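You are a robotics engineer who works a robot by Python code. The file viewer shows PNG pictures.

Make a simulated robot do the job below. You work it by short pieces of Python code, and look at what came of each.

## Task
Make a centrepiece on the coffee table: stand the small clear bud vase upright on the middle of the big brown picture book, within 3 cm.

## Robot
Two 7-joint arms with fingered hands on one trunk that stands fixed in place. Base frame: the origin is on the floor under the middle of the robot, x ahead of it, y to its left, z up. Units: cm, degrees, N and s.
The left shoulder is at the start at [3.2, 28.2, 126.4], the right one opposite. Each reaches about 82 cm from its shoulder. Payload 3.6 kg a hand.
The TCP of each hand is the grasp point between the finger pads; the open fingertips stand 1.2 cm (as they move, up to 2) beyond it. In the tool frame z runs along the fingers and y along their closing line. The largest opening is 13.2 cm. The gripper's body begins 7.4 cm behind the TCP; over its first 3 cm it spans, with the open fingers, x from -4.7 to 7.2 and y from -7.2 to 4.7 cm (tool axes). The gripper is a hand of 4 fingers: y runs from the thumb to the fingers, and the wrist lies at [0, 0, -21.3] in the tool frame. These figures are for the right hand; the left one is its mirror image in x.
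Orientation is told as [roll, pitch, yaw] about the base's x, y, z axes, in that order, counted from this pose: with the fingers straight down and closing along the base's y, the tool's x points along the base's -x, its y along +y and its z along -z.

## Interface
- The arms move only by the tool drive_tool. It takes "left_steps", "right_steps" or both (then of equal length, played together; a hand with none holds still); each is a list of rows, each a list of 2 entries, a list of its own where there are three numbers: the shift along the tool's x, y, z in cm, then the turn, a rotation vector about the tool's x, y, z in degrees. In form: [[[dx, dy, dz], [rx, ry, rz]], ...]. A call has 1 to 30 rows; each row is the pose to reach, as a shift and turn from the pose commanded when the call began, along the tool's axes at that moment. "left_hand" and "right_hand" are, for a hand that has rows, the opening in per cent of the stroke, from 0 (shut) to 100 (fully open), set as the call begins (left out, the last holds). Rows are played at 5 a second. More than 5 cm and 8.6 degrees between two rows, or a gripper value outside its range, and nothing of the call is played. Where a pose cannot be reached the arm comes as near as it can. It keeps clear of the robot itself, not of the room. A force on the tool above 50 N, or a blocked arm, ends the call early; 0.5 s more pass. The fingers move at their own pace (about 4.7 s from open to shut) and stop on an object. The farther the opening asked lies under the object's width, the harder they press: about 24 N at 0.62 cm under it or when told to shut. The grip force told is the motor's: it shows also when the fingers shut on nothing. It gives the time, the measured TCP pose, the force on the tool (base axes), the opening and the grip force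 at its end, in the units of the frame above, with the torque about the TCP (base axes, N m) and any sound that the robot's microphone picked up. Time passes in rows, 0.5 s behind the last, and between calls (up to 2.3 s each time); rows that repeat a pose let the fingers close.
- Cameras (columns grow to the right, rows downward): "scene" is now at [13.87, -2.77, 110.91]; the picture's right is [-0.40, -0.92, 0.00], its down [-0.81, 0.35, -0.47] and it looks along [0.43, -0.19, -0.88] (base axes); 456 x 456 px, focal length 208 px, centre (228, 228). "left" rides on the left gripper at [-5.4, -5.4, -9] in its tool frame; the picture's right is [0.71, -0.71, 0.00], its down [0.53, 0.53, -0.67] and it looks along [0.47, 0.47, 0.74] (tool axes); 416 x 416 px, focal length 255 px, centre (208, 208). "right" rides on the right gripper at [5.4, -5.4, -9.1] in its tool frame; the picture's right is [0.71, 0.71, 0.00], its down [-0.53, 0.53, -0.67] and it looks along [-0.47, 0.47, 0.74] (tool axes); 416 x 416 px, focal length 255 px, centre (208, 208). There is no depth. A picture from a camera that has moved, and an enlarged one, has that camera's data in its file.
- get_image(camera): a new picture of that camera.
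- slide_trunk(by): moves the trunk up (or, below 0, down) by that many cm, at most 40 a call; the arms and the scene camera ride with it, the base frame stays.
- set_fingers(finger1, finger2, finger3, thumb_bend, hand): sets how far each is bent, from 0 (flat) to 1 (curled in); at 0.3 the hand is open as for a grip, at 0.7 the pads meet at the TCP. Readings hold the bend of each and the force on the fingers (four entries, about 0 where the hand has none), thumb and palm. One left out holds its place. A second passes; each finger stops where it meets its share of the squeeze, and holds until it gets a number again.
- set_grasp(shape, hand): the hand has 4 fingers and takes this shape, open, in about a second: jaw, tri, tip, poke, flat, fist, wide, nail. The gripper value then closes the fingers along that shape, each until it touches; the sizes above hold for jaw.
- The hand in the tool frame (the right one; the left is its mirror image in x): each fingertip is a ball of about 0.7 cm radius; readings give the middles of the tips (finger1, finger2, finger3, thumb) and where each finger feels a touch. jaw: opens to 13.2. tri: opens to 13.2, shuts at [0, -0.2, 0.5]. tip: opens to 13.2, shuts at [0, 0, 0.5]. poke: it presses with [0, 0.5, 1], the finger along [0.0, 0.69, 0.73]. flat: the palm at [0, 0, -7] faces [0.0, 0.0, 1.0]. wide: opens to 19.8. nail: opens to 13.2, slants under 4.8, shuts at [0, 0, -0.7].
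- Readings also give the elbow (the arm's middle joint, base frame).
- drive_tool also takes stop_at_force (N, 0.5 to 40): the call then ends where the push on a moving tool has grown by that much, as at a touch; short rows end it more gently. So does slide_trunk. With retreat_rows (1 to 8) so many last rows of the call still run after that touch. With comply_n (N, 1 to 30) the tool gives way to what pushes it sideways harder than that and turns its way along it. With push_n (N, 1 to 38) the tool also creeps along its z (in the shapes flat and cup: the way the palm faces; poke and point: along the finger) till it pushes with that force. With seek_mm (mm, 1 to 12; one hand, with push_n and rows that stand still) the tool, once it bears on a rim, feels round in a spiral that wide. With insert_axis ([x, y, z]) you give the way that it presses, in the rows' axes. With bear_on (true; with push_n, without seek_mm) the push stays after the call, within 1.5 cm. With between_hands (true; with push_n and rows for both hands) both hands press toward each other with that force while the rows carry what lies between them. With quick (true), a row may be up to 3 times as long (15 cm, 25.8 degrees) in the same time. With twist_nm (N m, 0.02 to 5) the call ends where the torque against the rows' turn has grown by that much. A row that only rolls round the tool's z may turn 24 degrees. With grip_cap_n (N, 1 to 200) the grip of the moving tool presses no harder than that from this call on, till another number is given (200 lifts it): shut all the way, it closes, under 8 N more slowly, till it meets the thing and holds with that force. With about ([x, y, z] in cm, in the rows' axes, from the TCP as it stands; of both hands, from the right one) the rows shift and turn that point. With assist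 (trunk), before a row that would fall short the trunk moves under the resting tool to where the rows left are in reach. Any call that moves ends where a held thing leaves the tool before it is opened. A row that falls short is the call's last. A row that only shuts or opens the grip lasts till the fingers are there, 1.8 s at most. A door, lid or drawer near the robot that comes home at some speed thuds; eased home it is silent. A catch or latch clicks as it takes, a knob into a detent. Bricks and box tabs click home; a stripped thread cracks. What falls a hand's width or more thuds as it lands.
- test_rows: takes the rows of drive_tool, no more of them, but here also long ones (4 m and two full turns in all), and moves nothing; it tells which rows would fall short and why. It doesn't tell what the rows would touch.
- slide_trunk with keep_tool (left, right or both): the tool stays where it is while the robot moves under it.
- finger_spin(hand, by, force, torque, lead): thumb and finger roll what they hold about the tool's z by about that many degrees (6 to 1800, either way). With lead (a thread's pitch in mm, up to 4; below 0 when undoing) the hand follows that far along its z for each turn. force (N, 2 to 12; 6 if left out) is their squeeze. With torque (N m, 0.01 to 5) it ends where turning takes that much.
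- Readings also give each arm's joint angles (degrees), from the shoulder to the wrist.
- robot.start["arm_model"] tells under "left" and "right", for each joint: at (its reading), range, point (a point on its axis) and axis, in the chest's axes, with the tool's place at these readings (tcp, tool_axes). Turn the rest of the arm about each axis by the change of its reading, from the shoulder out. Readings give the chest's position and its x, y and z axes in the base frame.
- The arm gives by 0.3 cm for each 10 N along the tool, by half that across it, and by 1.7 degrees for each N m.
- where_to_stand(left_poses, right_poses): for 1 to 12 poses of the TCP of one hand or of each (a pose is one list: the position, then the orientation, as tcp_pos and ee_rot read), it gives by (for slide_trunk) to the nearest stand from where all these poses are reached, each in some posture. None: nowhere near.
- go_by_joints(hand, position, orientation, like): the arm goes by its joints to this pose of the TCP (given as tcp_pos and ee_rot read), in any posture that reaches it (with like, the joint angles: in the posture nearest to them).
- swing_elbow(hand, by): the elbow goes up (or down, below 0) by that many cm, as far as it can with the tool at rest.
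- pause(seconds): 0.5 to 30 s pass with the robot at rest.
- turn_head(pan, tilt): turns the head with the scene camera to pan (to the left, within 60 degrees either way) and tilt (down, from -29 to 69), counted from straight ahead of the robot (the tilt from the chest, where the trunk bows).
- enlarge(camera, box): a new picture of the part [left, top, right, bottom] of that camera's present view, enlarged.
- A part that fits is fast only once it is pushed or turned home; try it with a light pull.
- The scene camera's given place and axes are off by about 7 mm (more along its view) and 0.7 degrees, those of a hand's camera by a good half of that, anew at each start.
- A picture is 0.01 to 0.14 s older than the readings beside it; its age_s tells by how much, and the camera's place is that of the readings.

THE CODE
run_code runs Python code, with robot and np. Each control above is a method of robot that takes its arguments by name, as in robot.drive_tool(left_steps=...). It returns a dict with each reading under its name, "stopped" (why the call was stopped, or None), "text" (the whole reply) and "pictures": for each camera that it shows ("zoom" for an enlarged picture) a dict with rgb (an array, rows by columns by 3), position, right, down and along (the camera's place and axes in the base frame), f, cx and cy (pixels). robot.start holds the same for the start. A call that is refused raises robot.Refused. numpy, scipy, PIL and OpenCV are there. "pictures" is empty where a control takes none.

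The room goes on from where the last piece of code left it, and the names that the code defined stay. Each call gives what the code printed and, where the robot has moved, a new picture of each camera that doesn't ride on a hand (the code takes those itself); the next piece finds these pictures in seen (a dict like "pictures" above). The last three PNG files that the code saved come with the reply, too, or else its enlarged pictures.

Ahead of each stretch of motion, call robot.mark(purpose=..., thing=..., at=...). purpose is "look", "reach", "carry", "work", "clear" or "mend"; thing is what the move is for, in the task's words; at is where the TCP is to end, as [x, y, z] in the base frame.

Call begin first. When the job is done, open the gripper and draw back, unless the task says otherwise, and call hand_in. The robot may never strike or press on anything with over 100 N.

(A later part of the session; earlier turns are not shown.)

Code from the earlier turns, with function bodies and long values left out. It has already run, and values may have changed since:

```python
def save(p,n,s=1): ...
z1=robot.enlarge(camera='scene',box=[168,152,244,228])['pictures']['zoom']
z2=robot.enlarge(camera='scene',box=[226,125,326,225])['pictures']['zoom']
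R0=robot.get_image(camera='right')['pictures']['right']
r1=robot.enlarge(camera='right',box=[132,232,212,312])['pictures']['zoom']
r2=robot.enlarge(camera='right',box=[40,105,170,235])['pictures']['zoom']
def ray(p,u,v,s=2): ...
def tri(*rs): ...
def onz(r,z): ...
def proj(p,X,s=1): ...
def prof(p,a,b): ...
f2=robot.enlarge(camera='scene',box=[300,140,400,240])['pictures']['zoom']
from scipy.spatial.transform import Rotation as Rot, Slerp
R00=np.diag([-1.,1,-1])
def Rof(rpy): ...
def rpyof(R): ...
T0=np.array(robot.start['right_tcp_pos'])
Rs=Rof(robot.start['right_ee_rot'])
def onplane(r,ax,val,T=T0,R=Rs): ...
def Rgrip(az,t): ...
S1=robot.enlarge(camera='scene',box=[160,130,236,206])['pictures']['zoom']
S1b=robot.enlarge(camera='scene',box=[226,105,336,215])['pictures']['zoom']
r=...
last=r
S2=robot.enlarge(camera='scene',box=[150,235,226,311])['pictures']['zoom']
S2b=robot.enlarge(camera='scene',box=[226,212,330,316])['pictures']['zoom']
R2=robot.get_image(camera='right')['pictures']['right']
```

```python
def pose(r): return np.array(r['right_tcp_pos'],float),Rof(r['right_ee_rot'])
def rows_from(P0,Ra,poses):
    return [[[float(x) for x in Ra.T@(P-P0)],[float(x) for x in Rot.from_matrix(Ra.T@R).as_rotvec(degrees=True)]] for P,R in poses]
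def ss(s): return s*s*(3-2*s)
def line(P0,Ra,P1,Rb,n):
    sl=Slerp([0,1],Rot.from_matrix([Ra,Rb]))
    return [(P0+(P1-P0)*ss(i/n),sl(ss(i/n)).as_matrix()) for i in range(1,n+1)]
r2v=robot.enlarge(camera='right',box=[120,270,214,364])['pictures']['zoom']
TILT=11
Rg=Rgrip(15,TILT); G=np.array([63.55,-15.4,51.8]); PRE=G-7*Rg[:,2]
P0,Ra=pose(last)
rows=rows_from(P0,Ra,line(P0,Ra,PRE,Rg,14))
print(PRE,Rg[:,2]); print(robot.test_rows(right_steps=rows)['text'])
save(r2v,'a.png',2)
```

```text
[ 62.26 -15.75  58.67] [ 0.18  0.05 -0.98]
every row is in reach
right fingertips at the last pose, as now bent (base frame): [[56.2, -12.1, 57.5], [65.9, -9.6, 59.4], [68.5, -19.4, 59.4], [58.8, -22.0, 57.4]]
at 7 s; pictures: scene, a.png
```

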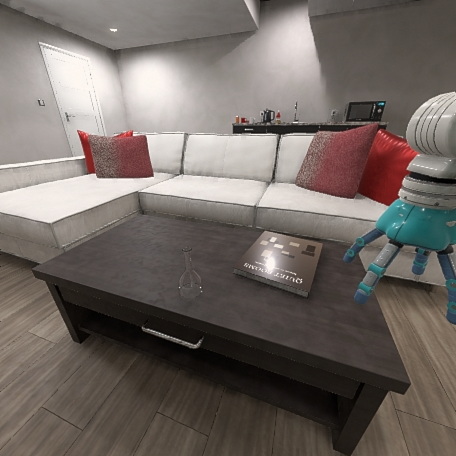

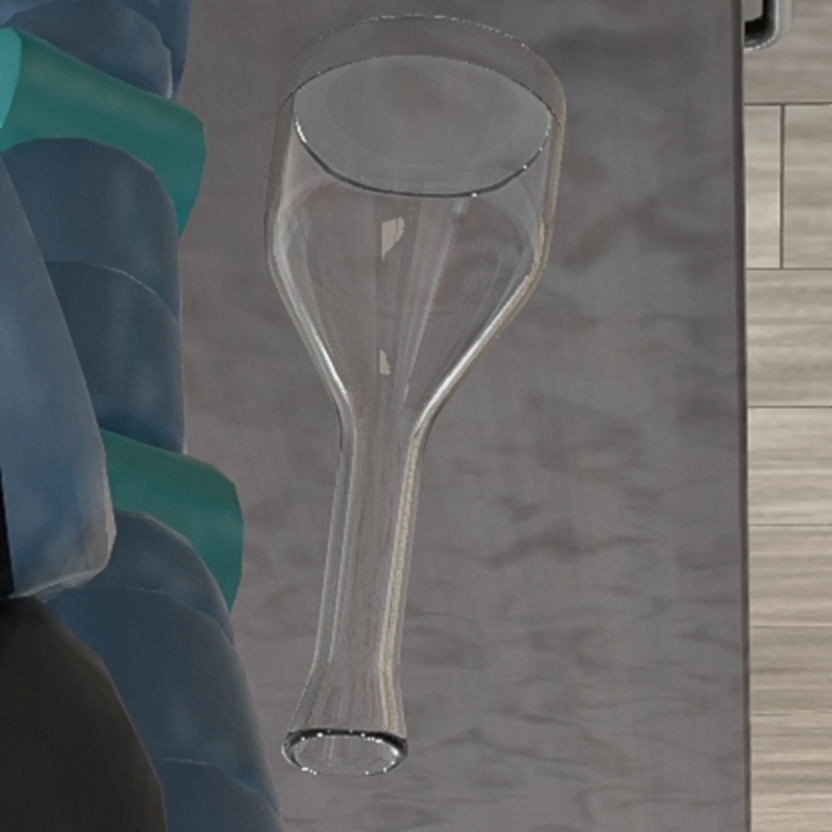

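```python
PRE=G-8*Rg[:,2]
rows=rows_from(P0,Ra,line(P0,Ra,PRE,Rg,14))
robot.mark(purpose='reach',thing='small clear bud vase',at=[float(x) for x in PRE])
r=robot.drive_tool(right_steps=rows,right_hand=50); last=r
def brief(r): print('\n'.join(l for l in r['text'].split('\n') if not l.startswith('left_') or 'tcp_pos' in l or 'contact' in l))
brief(r); print(r['pictures'].keys())
def zoomon(cam,X,w):
    p=robot.get_image(camera=cam)['pictures'][cam]; n=p['rgb'].shape[0]
    c=proj(p,X); l=int(np.clip(c[0]-w/2,0,n-w)); t=int(np.clip(c[1]-w/2,0,n-w))
    return robot.enlarge(camera=cam,box=[l,t,l+w,t+w])['pictures']['zoom']
rd3=r
S3=zoomon('scene',[63,-15.5,53],120)
if not r['stopped']:
    r=robot.slide_trunk(by=-19,keep_tool='right'); last=r; brief(r)
rd4=r
S4=zoomon('scene',[63,-15.5,53],140)
R4=robot.get_image(camera='right')['pictures']['right']
save(S3,'a.png',2);save(S4,'b.png',2);save(R4,'c.png',2)
```

```text
time_s: 10.8
left_tcp_pos: [47.4, 41.62, 56.47]
left_contact_force: [0.4, 1.2, 0.5]
right_tcp_pos: [62.08, -15.77, 59.84]
right_ee_rot: [7.8, -7.7, -30.4]
right_contact_force: [-0.3, -0.5, 0.0]
right_wrist_torque: [0.04, 0.03, 0.01]
right_width: 6.58
right_grasp_force: 0.0
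right_shape: jaw
right_bend: [0.5, 0.5, 0.5, 0.5]
right_finger forces: [0.1, 0.0, 0.1, 0.0, 0.0, 0.0]
right_fingertips: [[3.84, -0.01, 0.48], [0.02, 3.87, 0.45], [-3.93, -0.03, 0.54], [-0.01, -4.02, 0.48]]
right_joint angles: [68.8, 29.6, -47.5, 69.2, 54.6, -85.1, -16.2]
right_elbow: [35.58, -35.22, 79.91]
right joints allow a turn about the tool's z of: [230.0, -160.0]
trunk travel left (down, up): [-20.1, 47.5]
chest position: [4.05, -0.05, 92.4]
chest axes: [[0.9821, 0.0, -0.1884], [0.0, 1.0, 0.0], [0.1884, 0.0, 0.9821]]
head pan, tilt: [-26.0, 25.0]
dict_keys([])
time_s: 14.1
left_tcp_pos: [47.43, 41.56, 37.58]
left_contact_force: [-0.3, 0.1, -0.7]
right_tcp_pos: [62.18, -15.8, 59.93]
right_ee_rot: [7.8, -7.7, -30.4]
right_contact_force: [0.5, -0.4, 0.0]
right_wrist_torque: [0.01, -0.02, 0.02]
right_width: 6.58
right_grasp_force: 0.2
right_shape: jaw
right_bend: [0.5, 0.5, 0.5, 0.5]
right_finger forces: [0.0, 0.0, 0.1, 0.0, 0.0, 0.0]
right_fingertips: [[3.84, -0.01, 0.48], [0.02, 3.87, 0.45], [-3.93, -0.03, 0.54], [-0.01, -4.02, 0.48]]
right_joint angles: [93.7, 41.7, -33.9, 91.7, 65.6, -112.6, -3.8]
right_elbow: [43.13, -37.37, 67.04]
trunk travel left (down, up): [-1.1, 66.5]
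chest position: [9.42, 0.08, 73.35]
chest axes: [[0.8904, 0.0, -0.4553], [0.0, 1.0, 0.0], [0.4553, 0.0, 0.8904]]
head pan, tilt: [-26.0, 25.0]
at 14 s; pictures: scene, a.png, b.png, c.png
```

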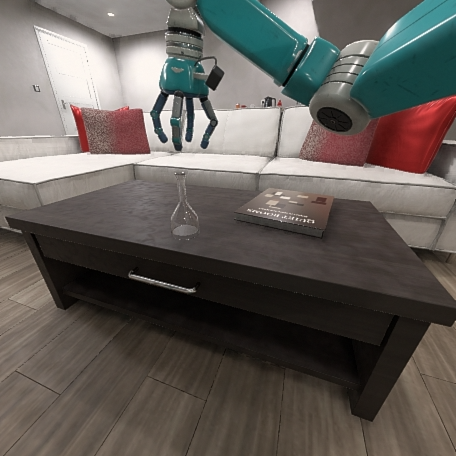

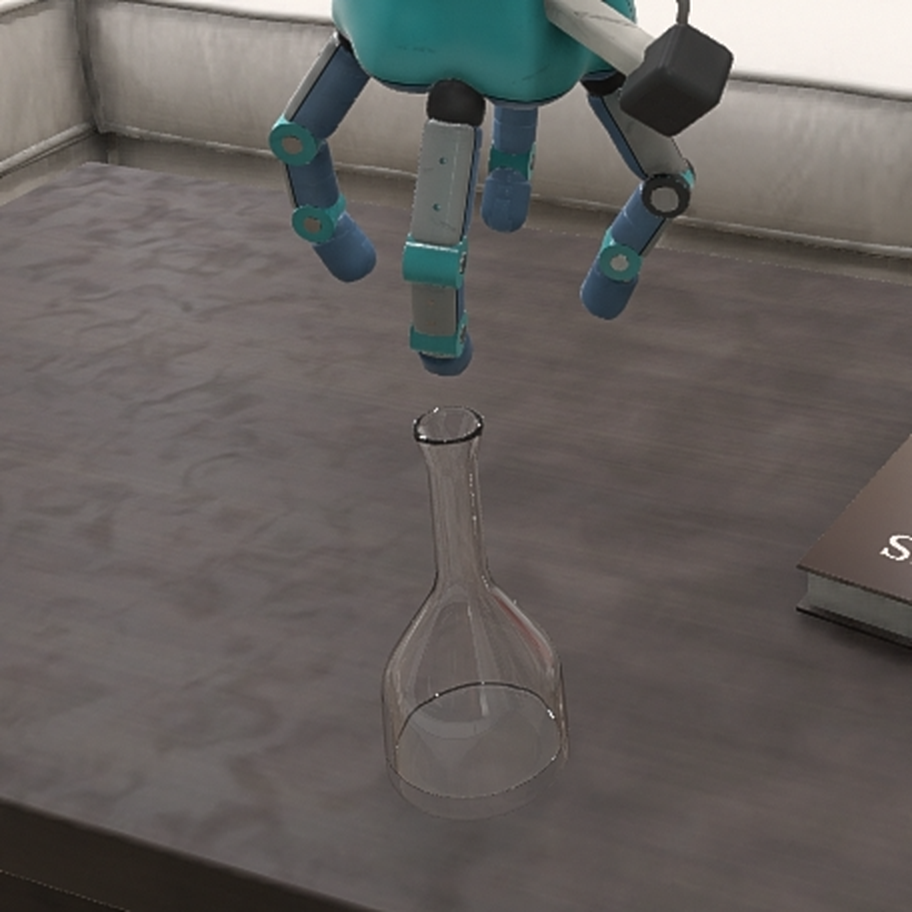

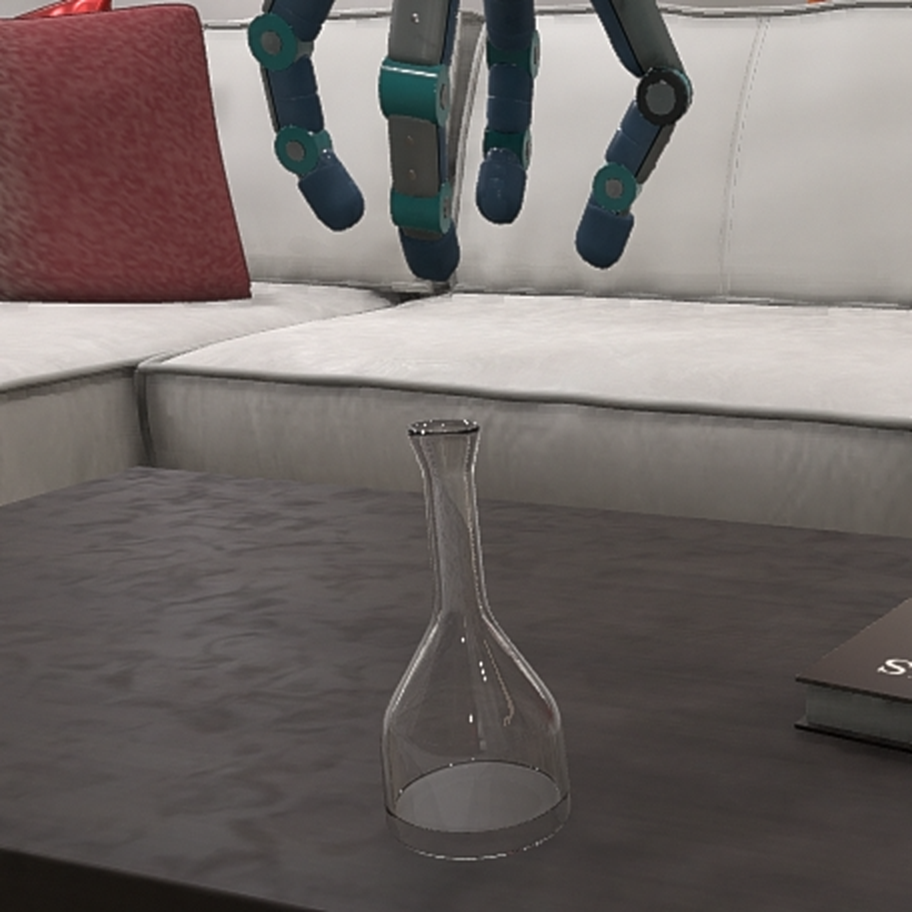

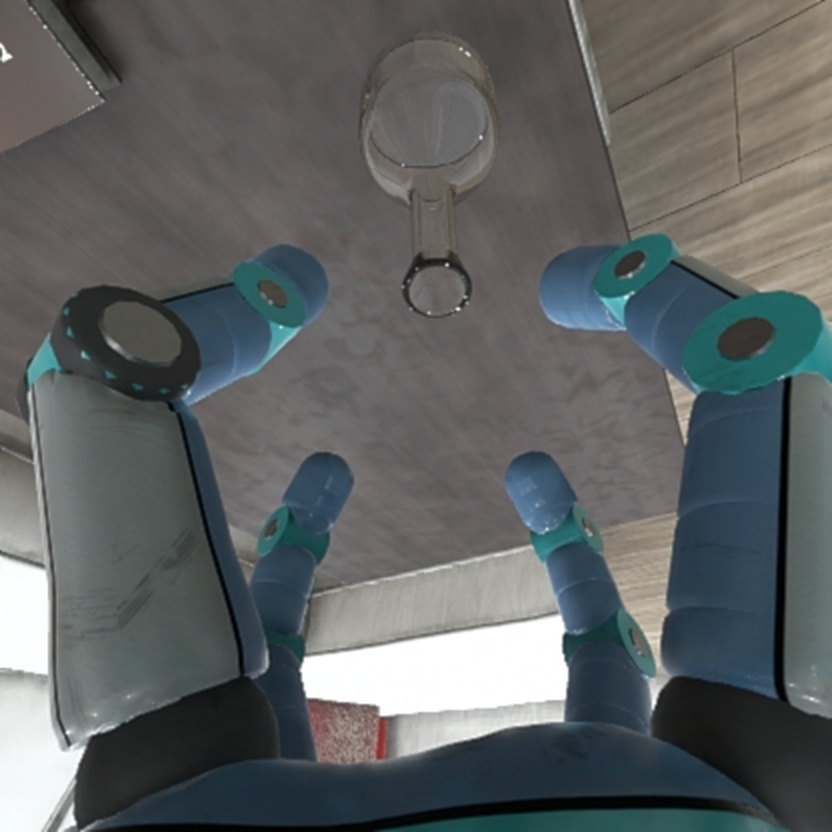

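```python
from scipy.optimize import least_squares
obs={'mouth':[(z1,0,430,303),(r1,1,348,716),(S1,0,489,305),(S2,0,444,167),(r2v,1,345,753),(S3,0,449,425),(S4,0,444,428),(R4,1,438,288)],
'floor':[(z1,0,471,576),(r1,1,418,162),(S2,0,490,663),(r2v,1,423,125),(S3,0,478,740),(S4,0,478,796),(R4,1,429,118)],
'c1':[(z2,0,104,516),(r2,1,440,782),(S2b,0,60,487),(S3,0,797,566),(S4,0,795,678),(R4,1,105,101),(S1b,0,102,492)],
'c1b':[(z2,0,102,548),(r2,1,462,736),(S2b,0,59,536),(S3,0,796,608),(S4,0,794,727),(R4,1,121,82)],
'c2':[(z2,0,577,733),(r2,1,361,108),(S2b,0,735,703)],
'c2b':[(z2,0,562,760),(r2,1,389,70),(S2b,0,721,759)],
'c3':[(z2,0,816,297),(S2b,0,849,278)],'c4':[(z2,0,390,131),(S2b,0,343,164)]}
known=[]
for p,c,rd,uv in [(S3,0,rd3,[(447,352),(354,259),(505,210),(604,297)]),(S4,0,rd4,[(434,258),(342,208),(500,202),(601,244)]),(R4,1,rd4,[(573,288),(530,475),(328,475),(295,280)])]:
    P,R=pose(rd)
    for tp,q in zip([[3.95,0,.5],[0,3.95,.5],[-3.95,0,.5],[0,-3.98,.5]],uv): known.append((p,c,q,P+R@np.array(tp)))
def fix(p,e):
    M=np.array([p['right'],p['down'],p['along']]).T
    M2=M@Rot.from_rotvec(e[3:],degrees=True).as_matrix()
    q=dict(p); q['position']=p['position']+M@e[:3]; q['right'],q['down'],q['along']=M2.T; return q
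names=list(obs)
def err(p,uv,X,sig):
    d=np.linalg.norm(X-p['position']); return (proj(p,X,2)-uv)/2/p['f']*((X-p['position'])@p['along'])/sig
def res(x):
    E=[x[:6],x[6:12]]; out=[E[0]/[.5,.5,.8,.6,.6,.6],E[1]/[.3,.3,.4,.35,.35,.35]]
    pts={n:x[12+3*i:15+3*i] for i,n in enumerate(names)}
    for n in names:
        for p,c,u,v in obs[n]: out.append(err(fix(p,E[c]),(u,v),pts[n],.08))
    for p,c,q,X in known: out.append(err(fix(p,E[c]),q,X,.12))
    out.append((pts['mouth']-pts['floor'])[:2]/.05)
    out.append(np.array([pts[k][2]-pts['c1'][2] for k in('c2','c3','c4')])/.05)
    return np.concatenate(out)
x0=np.r_[np.zeros(12),np.concatenate([tri(*[ray(p,u,v) for p,c,u,v in obs[n]])[0] for n in names])]
s=least_squares(res,x0); E=[s.x[:6],s.x[6:12]]; pts={n:s.x[12+3*i:15+3*i] for i,n in enumerate(names)}
print(E,np.sqrt(np.mean(s.fun**2)),np.abs(s.fun).max()); print(pts)
BC=np.mean([pts[k] for k in('c1','c2','c3','c4')],0); print('book',BC)
print(np.sqrt(np.diag(np.linalg.inv(s.jac.T@s.jac)))[12:18])
```

```text
[array([-0.47,  0.48,  0.29, -0.27, -0.12, -0.15]), array([-0.52, -0.08,  0.14,  0.35,  0.63,  0.12])] 0.5028134635985181 1.8017077022800492
{'mouth': array([ 64.08, -14.78,  53.09]), 'floor': array([ 64.09, -14.75,  39.24]), 'c1': array([ 67.03, -29.88,  40.57]), 'c1b': array([ 67.01, -29.86,  38.29]), 'c2': array([ 47.53, -43.8 ,  40.6 ]), 'c2b': array([ 47.56, -43.78,  38.33]), 'c3': array([ 65.55, -68.99,  40.58]), 'c4': array([ 85.07, -55.18,  40.58])}
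book [ 66.29 -49.46  40.58]
[0.1  0.05 0.07 0.11 0.06 0.09]
at 14 s; pictures: none, as the robot has not moved
```

```python
V=pts['mouth'][:2]
for a,b in [((408,429),(480,427)),((422,470),(474,468)),((434,608),(488,606)),((384,730),(563,724))]: print(prof(fix(S4,E[0]),a,b))
N0=np.r_[V,50.6]
G=N0-0.5*Rg[:,2]
P0,Ra=pose(last)
down=line(P0,Ra,G,Rg,7)
def carry_path(Ns,Rs_,Ne,dyaw,top,n=22):
    out=[]
    for i in range(1,n+1):
        s=i/n
        h=ss(np.clip((s-0.08)/0.86,0,1))
        z=Ns[2]+(top-Ns[2])*ss(np.clip(s/0.3,0,1))+(Ne[2]-top)*ss(np.clip((s-0.72)/0.28,0,1))
        R=Rot.from_euler('z',dyaw*h,degrees=True).as_matrix()@Rs_
        N=np.r_[Ns[:2]+(Ne[:2]-Ns[:2])*h,z]
        out.append((N-0.5*R[:,2],R))
    return out
N1=np.r_[BC[:2],50.6+2.28]
cp=carry_path(N0,Rg,N1,-35,56.6)
t=robot.test_rows(right_steps=rows_from(P0,Ra,down+cp)); print(t['text'])
```

```text
(np.float64(53.08), np.float64(2.38))
(np.float64(51.7), np.float64(1.74))
(np.float64(46.77), np.float64(1.89))
(np.float64(42.11), np.float64(6.52))
every row is in reach
right fingertips at the last pose, as now bent (base frame): [[64.5, -46.0, 52.2], [69.6, -47.8, 53.3], [67.7, -53.0, 53.3], [62.5, -51.2, 52.2]]
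at 14 s; pictures: scene
```

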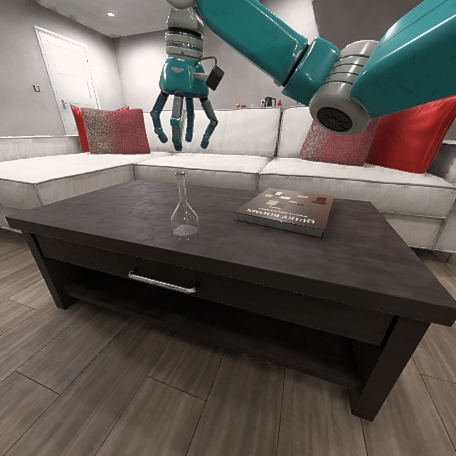

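```python
N0=np.r_[V,50.8]; G=N0-0.5*Rg[:,2]
robot.mark(purpose='reach',thing='small clear bud vase',at=[float(x) for x in G])
r=robot.drive_tool(right_steps=rows_from(P0,Ra,line(P0,Ra,G,Rg,7)),right_hand=36); last=r; brief(r); print(G)
S5=zoomon('scene',[64,-14.8,49],120)
R5=robot.enlarge(camera='right',box=[108,60,328,280])['pictures']['zoom']
save(S5,'a.png',2);save(R5,'b.png',2)
print(proj(fix(S5,E[0]),pts['mouth'],2),proj(fix(R5,E[1]),pts['mouth'],2))
```

```text
time_s: 15.7
left_tcp_pos: [47.54, 41.66, 37.47]
left_contact_force: [0.3, 0.2, -0.6]
right_tcp_pos: [63.96, -14.87, 51.11]
right_ee_rot: [7.7, -7.7, -30.4]
right_contact_force: [0.2, -0.3, -0.1]
right_wrist_torque: [-0.01, 0.01, 0.02]
right_width: 4.64
right_grasp_force: 0.1
right_shape: jaw
right_bend: [0.56, 0.56, 0.56, 0.56]
right_finger forces: [0.0, 0.0, 0.1, 0.0, 0.1, 0.0]
right_fingertips: [[3.03, 0.0, 0.53], [0.04, 3.04, 0.45], [-3.02, -0.03, 0.51], [-0.01, -2.98, 0.46]]
right_joint angles: [92.4, 43.8, -48.7, 87.4, 66.5, -95.9, -3.6]
right_elbow: [42.84, -38.08, 66.38]
right joints allow a turn about the tool's z of: [190.0, -170.0]
trunk travel left (down, up): [-1.1, 66.5]
chest position: [9.65, 0.09, 73.33]
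chest axes: [[0.8894, 0.0, -0.4571], [0.0, 1.0, 0.0], [0.4571, 0.0, 0.8894]]
head pan, tilt: [-26.0, 25.0]
[ 63.99 -14.8   51.29]
[463.84 297.29] [417.73 693.53]
at 16 s; pictures: scene, a.png, b.png
```

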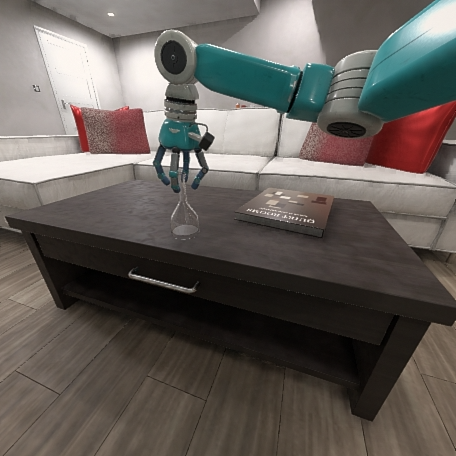

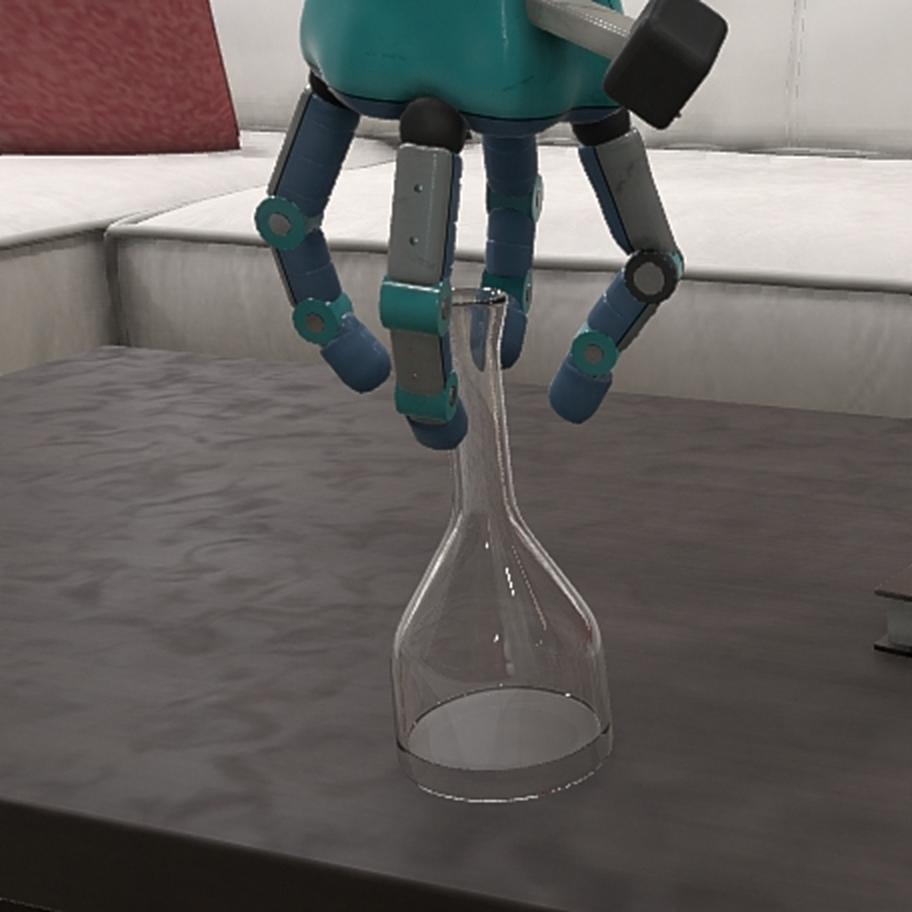

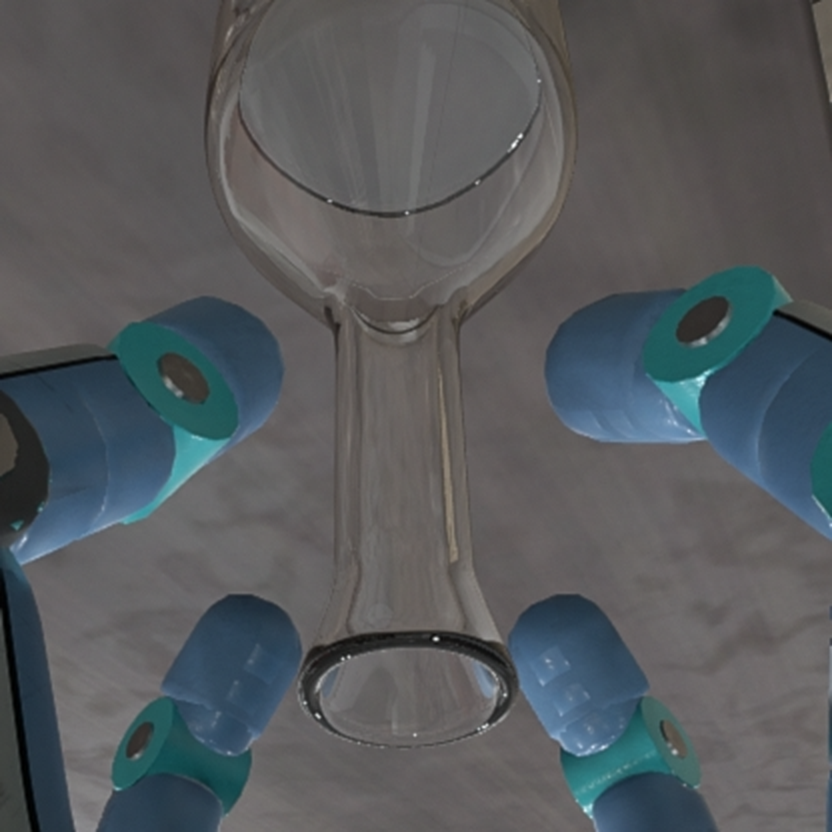

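```python
Z=[[0,0,0],[0,0,0]]
r=robot.drive_tool(right_steps=[Z]*3,right_hand=0,grip_cap_n=9); last=r; brief(r)
S6=zoomon('scene',[64,-14.8,49],120)
R6=robot.enlarge(camera='right',box=[108,30,358,280])['pictures']['zoom']
save(S6,'a.png',2);save(R6,'b.png',2)
```

```text
time_s: 18.1
left_tcp_pos: [47.53, 41.66, 37.45]
left_contact_force: [-0.7, 0.2, -0.1]
right_tcp_pos: [63.98, -14.89, 51.09]
right_ee_rot: [7.7, -7.7, -30.4]
right_contact_force: [-0.9, 0.0, 0.4]
right_mean force: [-0.29, -0.15, 0.44]
right_wrist_torque: [0.0, 0.01, -0.02]
right_width: 0.77
right_grasp_force: 9.7
right_shape: jaw
right_bend: [0.68, 0.64, 0.66, 0.69]
right_finger forces: [7.0, 9.6, 8.7, 0.0, 9.6, 0.1]
right_fingertips: [[1.09, -0.07, 0.45], [-0.11, 1.6, 0.51], [-1.27, 0.01, 0.54], [-0.01, -0.87, 0.5]]
right_touch: [[0.65, 0.07, 0.62], [-0.07, 1.26, 0.48], [-0.9, 0.1, 0.44], [-0.11, -0.52, 0.53]]
right_joint angles: [92.4, 43.8, -48.8, 87.3, 66.5, -95.9, -3.7]
right_elbow: [42.84, -38.08, 66.38]
right joints allow a turn about the tool's z of: [190.0, -170.0]
trunk travel left (down, up): [-1.1, 66.5]
chest position: [9.64, 0.09, 73.33]
chest axes: [[0.8895, 0.0, -0.4569], [0.0, 1.0, 0.0], [0.4569, 0.0, 0.8895]]
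head pan, tilt: [-26.0, 25.0]
at 18 s; pictures: scene, a.png, b.png
```

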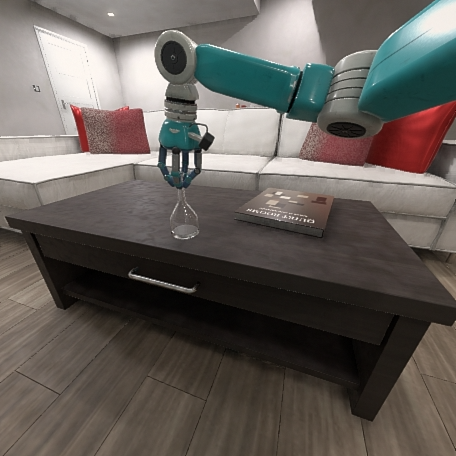

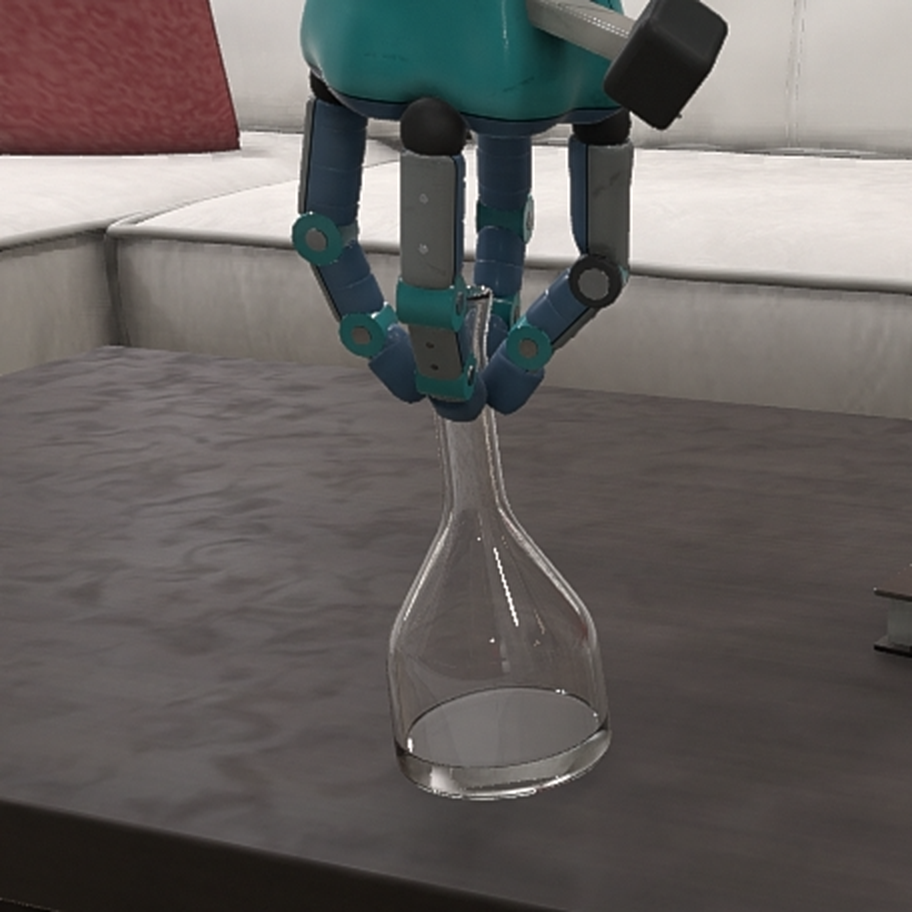

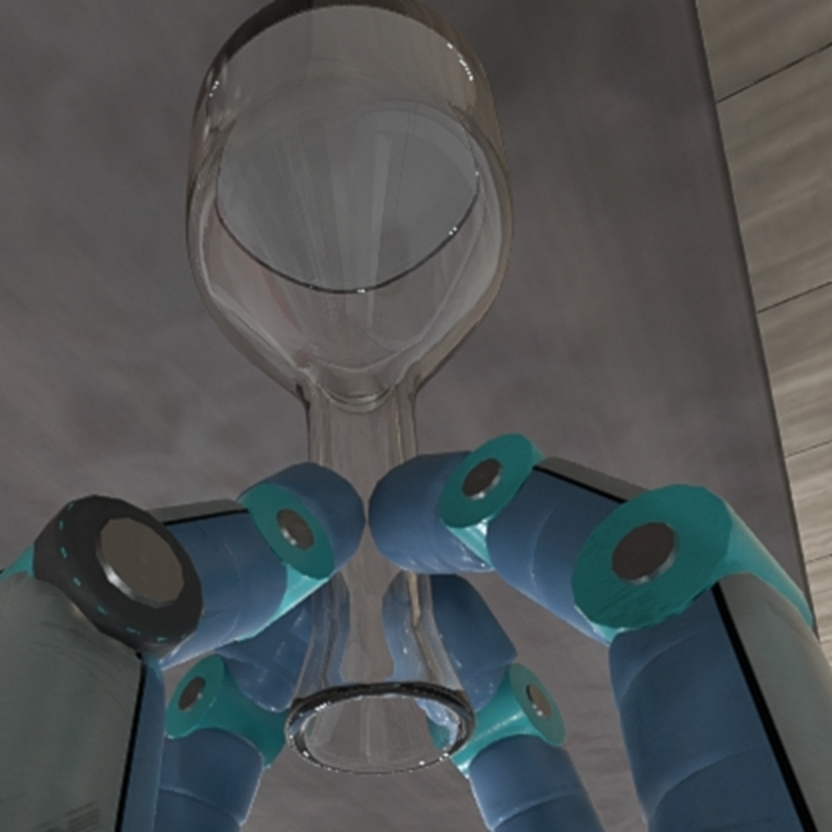

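```python
P0,Ra=pose(last); Ns=P0+0.5*Ra[:,2]
off=Rot.from_euler('z',-35,degrees=True).apply(np.r_[V-Ns[:2],0])
Ne=np.r_[BC[:2]-off[:2],Ns[2]+2.28+1.3]
cp=carry_path(Ns,Ra,Ne,-35,57.0,22)
rows=rows_from(P0,Ra,cp)
t=robot.test_rows(right_steps=rows); print(t['text'])
if 'every row is in reach' in t['text']:
    robot.mark(purpose='carry',thing='small clear bud vase',at=[float(x) for x in cp[-1][0]-[0,0,1.3]])
    r=robot.drive_tool(right_steps=rows); last=r; brief(r)
    S7=zoomon('scene',[66.3,-49.5,48],110)
    R7=robot.enlarge(camera='right',box=[85,20,345,280])['pictures']['zoom']
    R7f=robot.get_image(camera='right')['pictures']['right']
    save(S7,'a.png',2);save(R7,'b.png',2);save(R7f,'c.png',2)
```

```text
every row is in reach
right fingertips at the last pose, as now bent (base frame): [[65.5, -48.5, 54.1], [67.4, -48.8, 54.3], [66.5, -50.6, 54.3], [65.2, -49.9, 54.0]]
time_s: 23.0
left_tcp_pos: [47.54, 41.66, 37.45]
left_contact_force: [1.0, 0.7, 0.3]
right_tcp_pos: [65.91, -49.32, 54.61]
right_ee_rot: [7.8, -7.6, -65.6]
right_contact_force: [-0.2, 0.2, -1.4]
right_wrist_torque: [-0.02, 0.04, -0.01]
right_width: 0.77
right_grasp_force: 8.8
right_shape: jaw
right_bend: [0.67, 0.64, 0.67, 0.69]
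right_finger forces: [7.0, 10.4, 9.3, 0.0, 8.7, 0.0]
right_fingertips: [[1.22, 0.03, 0.5], [-0.11, 1.6, 0.51], [-1.3, 0.04, 0.58], [-0.01, -0.87, 0.5]]
right_touch: [[0.81, 0.16, 0.68], [-0.08, 1.19, 0.46], [-0.78, 0.09, 0.54], [-0.12, -0.51, 0.63]]
right_joint angles: [80.3, 72.9, -34.8, 70.5, 72.6, -92.8, -12.7]
right_elbow: [33.75, -51.64, 70.34]
right joints allow a turn about the tool's z of: [190.0, -160.0]
trunk travel left (down, up): [-1.1, 66.5]
chest position: [9.67, -0.03, 73.34]
chest axes: [[0.8907, 0.0001, -0.4546], [0.0, 1.0, 0.0001], [0.4546, -0.0001, 0.8907]]
head pan, tilt: [-26.0, 25.0]
at 23 s; pictures: scene, a.png, b.png, c.png
```

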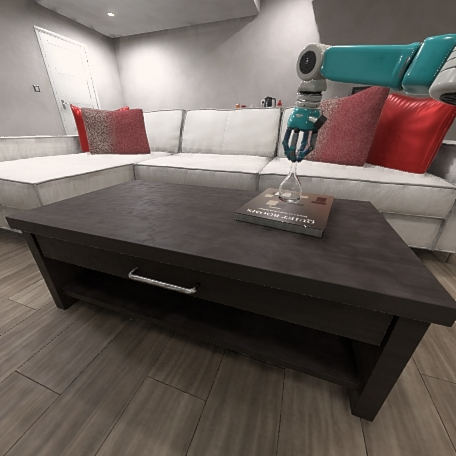

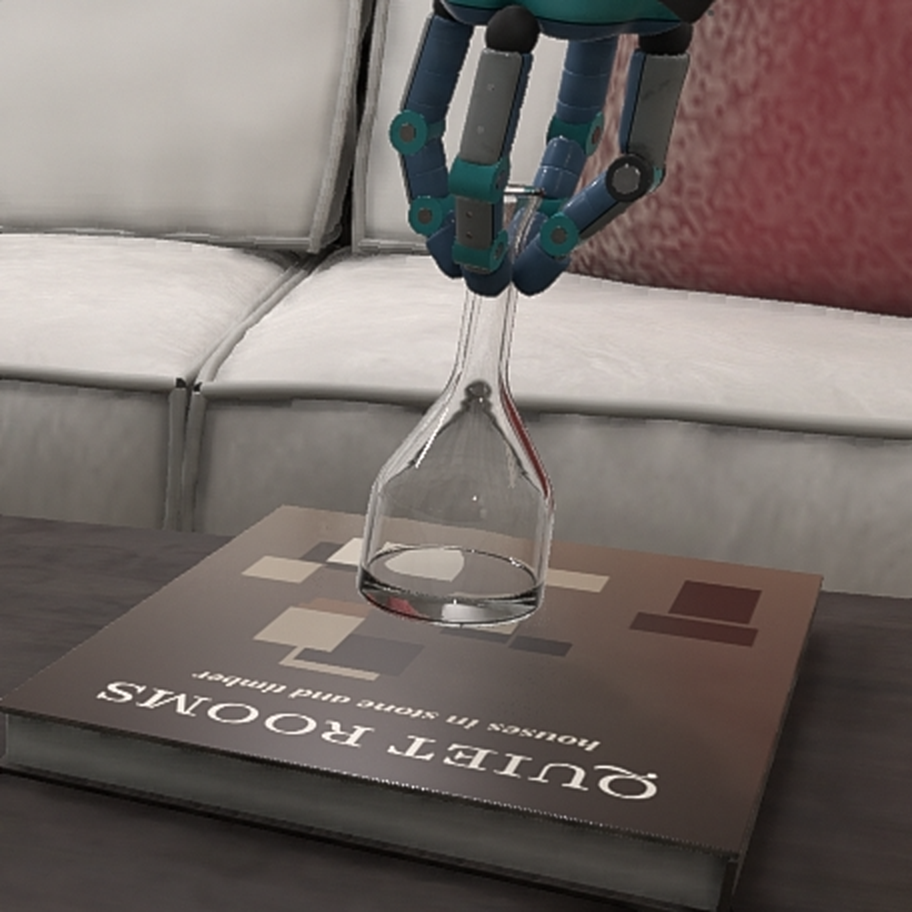

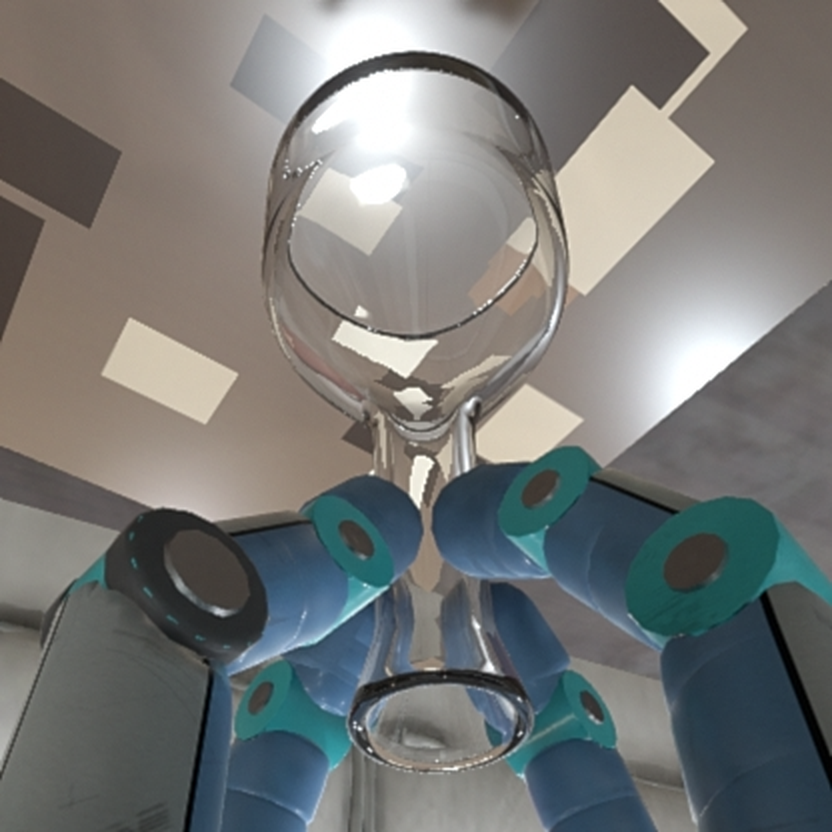

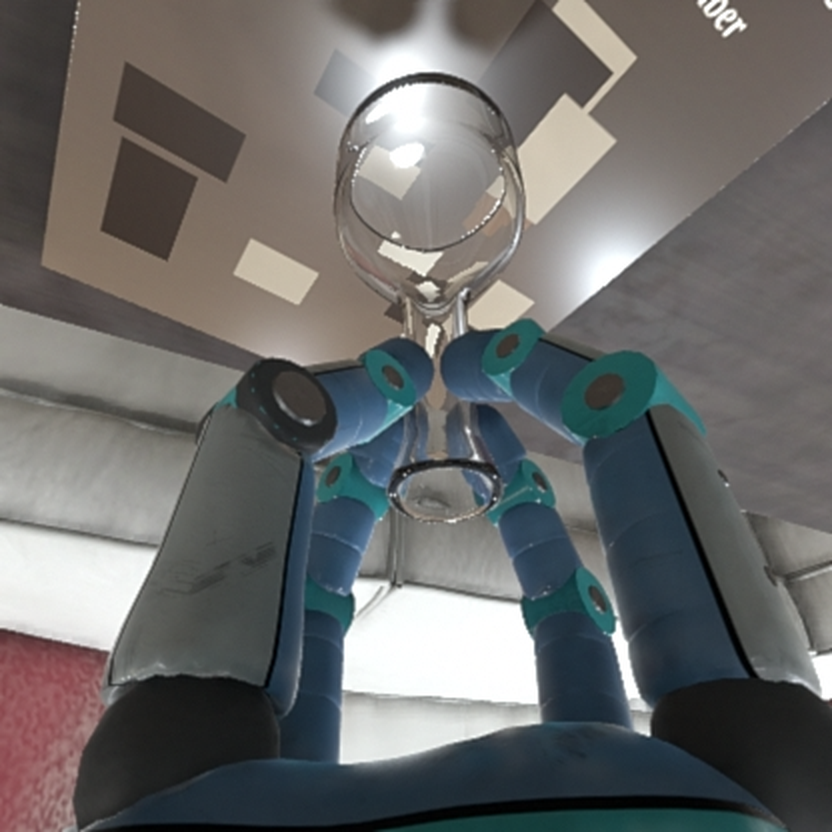

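```python
a,b=fix(S7,E[0]),fix(R7,E[1])
m,em=tri(ray(a,506,187),ray(b,441,719)); f,ef=tri(ray(a,452,572),ray(b,413,238))
ax=(m-f)/np.linalg.norm(m-f)
print(m,em,f,ef,np.linalg.norm(m-f),ax,np.degrees(np.arccos(ax[2])))
print('book corners',[onz(ray(a,*q),40.58) for q in [(741,853),(823,576),(283,505)]],onz(ray(fix(R7f,E[1]),41,266),40.58))
# same points right after the grip, for slip
P6=fix(R6,E[1]); Pn,Rn=pose(last)
for X in (m,f): print(Rn.T@(X-Pn), proj(P6,P0+Ra@(Rn.T@(X-Pn)),2))
```

```text
[ 66.2  -49.2   56.71] [0.1, 0.1] [ 67.05 -49.65  42.82] [0.07, 0.07] 13.9160393560853 [-0.06  0.03  1.  ] 3.9771814315252123
book corners [array([ 47.48, -43.73,  40.58]), array([ 65.46, -68.93,  40.58]), array([ 85.17, -55.21,  40.58])] [ 65.56 -69.12  40.58]
[-0.29  0.59 -2.01] [379.64 721.46]
[ 0.79 -0.71 11.8 ] [344.5  216.11]
at 23 s; pictures: none, as the robot has not moved
```

```python
Pn,Rn=pose(last)
base=f-0.94*ax
w=np.cross(ax,[0,0,1.]); w=w/np.linalg.norm(w)*np.arccos(ax[2])
poses=[]
for k,gap in [(0.25,1.15),(0.6,0.85),(0.9,0.55),(1,0.32),(1,0.17),(1,0.05),(1,-0.05),(1,-0.15),(1,-0.25),(1,-0.35),(1,-0.45)]:
    Q=Rot.from_rotvec(w*k).as_matrix()
    B=np.r_[base[:2]+(BC[:2]-base[:2])*k,BC[2]+gap]
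    poses.append((B+Q@(Pn-base),Q@Rn))
rows=rows_from(Pn,Rn,poses)
t=robot.test_rows(right_steps=rows); print(t['text'],poses[5][0])
if 'every row is in reach' in t['text']:
    robot.mark(purpose='carry',thing='small clear bud vase',at=[float(x) for x in poses[6][0]])
    r=robot.drive_tool(right_steps=rows,stop_at_force=2.5); last=r; brief(r); print(r['stopped'])
    S8=zoomon('scene',[66.3,-49.5,48],110)
    R8=robot.enlarge(camera='right',box=[85,20,345,280])['pictures']['zoom']
    save(S8,'a.png',2);save(R8,'b.png',2)
```

```text
every row is in reach
right fingertips at the last pose, as now bent (base frame): [[65.4, -48.5, 52.4], [67.4, -49.0, 52.6], [66.4, -50.7, 52.6], [65.1, -50.0, 52.3]] [ 65.88 -49.51  53.41]
time_s: 25.0
left_tcp_pos: [47.53, 41.66, 37.43]
left_contact_force: [-0.1, -0.3, -1.2]
right_tcp_pos: [65.84, -49.57, 53.6]
right_ee_rot: [5.5, -4.7, -65.4]
right_contact_force: [-0.8, -0.3, -0.2]
right_wrist_torque: [-0.01, 0.01, -0.01]
right_width: 0.89
right_grasp_force: 8.8
right_shape: jaw
right_bend: [0.67, 0.65, 0.67, 0.69]
right_finger forces: [7.4, 10.8, 9.3, 0.0, 8.8, 0.0]
right_fingertips: [[1.22, 0.03, 0.5], [0.0, 1.58, 0.51], [-1.3, 0.04, 0.58], [-0.01, -0.87, 0.5]]
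right_touch: [[0.8, 0.13, 0.55], [-0.07, 1.22, 0.55], [-0.73, 0.11, 0.49], [-0.12, -0.5, 0.64]]
right_joint angles: [82.0, 70.5, -35.8, 64.8, 73.2, -94.8, -15.7]
right_elbow: [34.63, -50.83, 69.8]
right joints allow a turn about the tool's z of: [190.0, -150.0]
trunk travel left (down, up): [-1.1, 66.4]
chest position: [9.67, -0.02, 73.34]
chest axes: [[0.8908, 0.0, -0.4545], [0.0, 1.0, 0.0], [0.4545, 0.0, 0.8908]]
head pan, tilt: [-26.0, 25.0]
stopped in row 8 (right hand): the force on the tool changed by as much as was asked; the commanded pose now lies on the row's line, as far along as the tool got
stopped in row 8 (right hand): the force on the tool changed by as much as was asked; the commanded pose now lies on the row's line, as far along as the tool got
at 25 s; pictures: scene, a.png, b.png
```

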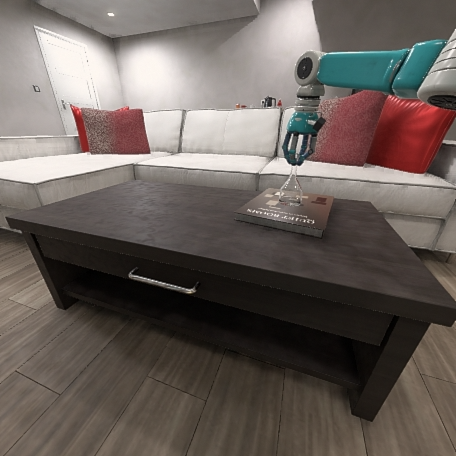

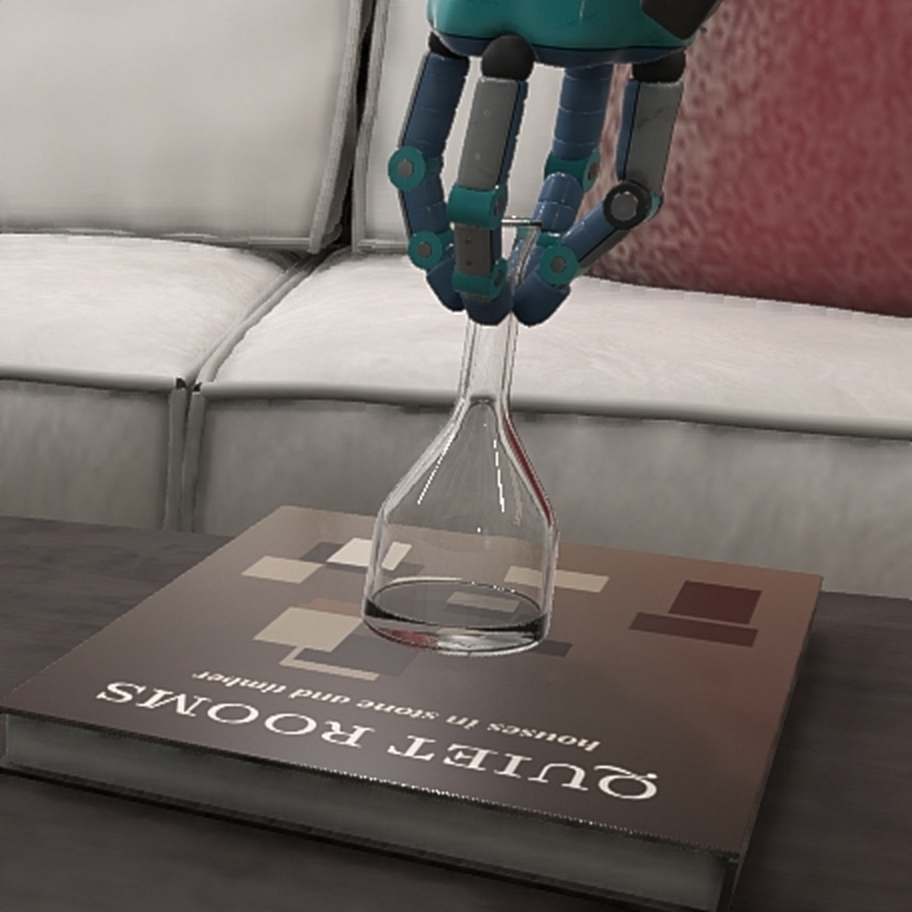

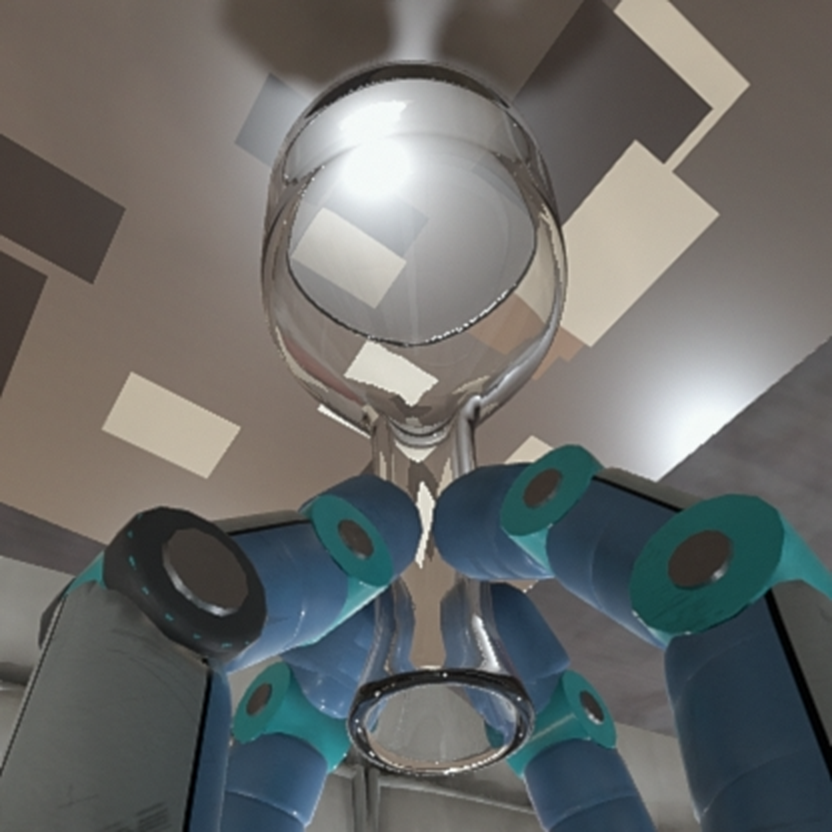

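```python
a,b=fix(S8,E[0]),fix(R8,E[1])
m,em=tri(ray(a,506,220),ray(b,441,719)); f,ef=tri(ray(a,457,603),ray(b,411,247))
ax=(m-f)/np.linalg.norm(m-f)
print(m,em,f,ef,np.degrees(np.arccos(ax[2])),'expected z',pts['mouth'][2]+2.28,pts['floor'][2]+2.28)
Pn,Rn=pose(last)
up=[]
n=14
for i in range(1,n+1):
    s=i/n
    dz=10*ss(np.clip(s/0.6,0,1)); h=ss(np.clip((s-0.35)/0.65,0,1))
    up.append((Pn+np.array([-17*h,6*h,dz]),Rn))
print(np.array([p for p,_ in up]))
print(robot.test_rows(right_steps=[Z]*8+rows_from(Pn,Rn,up))['text'])
```

```text
[ 66.23 -49.4   55.65] [0.07, 0.07] [ 66.46 -49.56  41.77] [0.08, 0.08] 1.1780990757992125 expected z 55.369131349781576 41.51988910171414
[[ 65.84 -49.57  53.99]
 [ 65.84 -49.57  55.03]
 [ 65.84 -49.57  56.52]
 [ 65.84 -49.57  58.24]
 [ 65.83 -49.57  60.01]
 [ 65.15 -49.33  61.62]
 [ 63.54 -48.76  62.86]
 [ 61.27 -47.96  63.53]
 [ 58.6  -47.01  63.6 ]
 [ 55.81 -46.03  63.6 ]
 [ 53.16 -45.1   63.6 ]
 [ 50.94 -44.31  63.6 ]
 [ 49.41 -43.77  63.6 ]
 [ 48.84 -43.57  63.6 ]]
every row is in reach
right fingertips at the last pose, as now bent (base frame): [[48.4, -42.6, 63.1], [50.4, -43.0, 63.3], [49.4, -44.8, 63.3], [48.1, -44.1, 63.0]]
at 25 s; pictures: scene
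```

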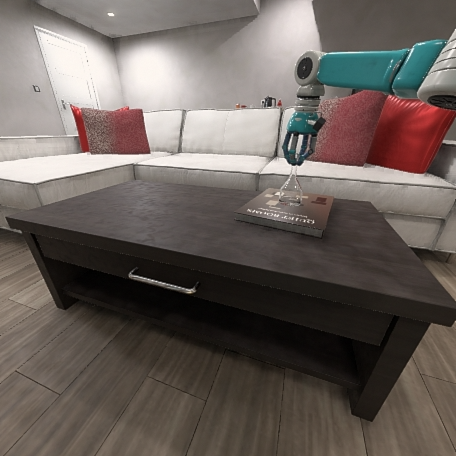

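```python
robot.mark(purpose='clear',thing='small clear bud vase',at=[float(x) for x in up[-1][0]])
r=robot.drive_tool(right_steps=[Z],right_hand=42); last=r; brief(r)
if r['right_width']>4.5 and max(r['right_finger forces'])<0.6:
    r=robot.drive_tool(right_steps=rows_from(Pn,Rn,up),right_hand=100); last=r; brief(r)
S9=zoomon('scene',[65,-48.5,46],120)
R9=robot.get_image(camera='right')['pictures']['right']
R9z=zoomon('right',[66.3,-49.5,47],170)
save(S9,'a.png',2);save(R9,'b.png',2);save(R9z,'c.png',2)
```

```text
time_s: 26.3
left_tcp_pos: [47.53, 41.66, 37.44]
left_contact_force: [-0.5, 0.1, -0.2]
right_tcp_pos: [65.94, -49.76, 53.5]
right_ee_rot: [5.5, -4.7, -65.4]
right_contact_force: [0.4, -0.7, -0.6]
right_mean force: [-0.21, -0.19, -0.03]
right_wrist_torque: [-0.04, 0.02, 0.02]
right_width: 5.36
right_grasp_force: 0.0
right_shape: jaw
right_bend: [0.53, 0.53, 0.53, 0.54]
right_finger forces: [0.0, 0.0, 0.0, 0.0, 0.0, 0.0]
right_fingertips: [[3.41, 0.01, 0.66], [0.1, 3.37, 0.54], [-3.42, 0.0, 0.5], [-0.05, -3.4, 0.53]]
right_joint angles: [81.8, 70.6, -35.7, 65.0, 73.3, -94.7, -15.6]
right_elbow: [34.42, -51.1, 69.83]
right joints allow a turn about the tool's z of: [190.0, -150.0]
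trunk travel left (down, up): [-1.1, 66.4]
chest position: [9.66, -0.02, 73.34]
chest axes: [[0.8908, 0.0, -0.4544], [0.0, 1.0, 0.0], [0.4544, 0.0, 0.8908]]
head pan, tilt: [-26.0, 25.0]
time_s: 29.5
left_tcp_pos: [47.53, 41.66, 37.44]
left_contact_force: [0.5, 0.0, -0.4]
right_tcp_pos: [48.83, -43.46, 63.6]
right_ee_rot: [5.5, -4.7, -65.5]
right_contact_force: [0.1, -0.1, 0.5]
right_wrist_torque: [-0.01, -0.02, 0.02]
right_width: 13.17
right_grasp_force: 0.0
right_shape: jaw
right_bend: [0.3, 0.3, 0.3, 0.3]
right_finger forces: [0.1, 0.0, 0.0, 0.1, 0.0, 0.0]
right_fingertips: [[7.31, -0.01, 0.55], [0.06, 7.28, 0.46], [-7.27, -0.02, 0.41], [0.06, -7.25, 0.43]]
right_joint angles: [66.5, 104.1, -24.2, 113.2, 101.7, -92.8, 10.6]
right_elbow: [21.68, -57.35, 80.8]
right joints allow a turn about the tool's z of: [160.0, -180.0]
trunk travel left (down, up): [-1.1, 66.4]
chest position: [9.65, -0.02, 73.36]
chest axes: [[0.891, 0.0, -0.454], [0.0, 1.0, 0.0], [0.454, 0.0, 0.891]]
head pan, tilt: [-26.0, 25.0]
at 30 s; pictures: scene, a.png, b.png, c.png
```

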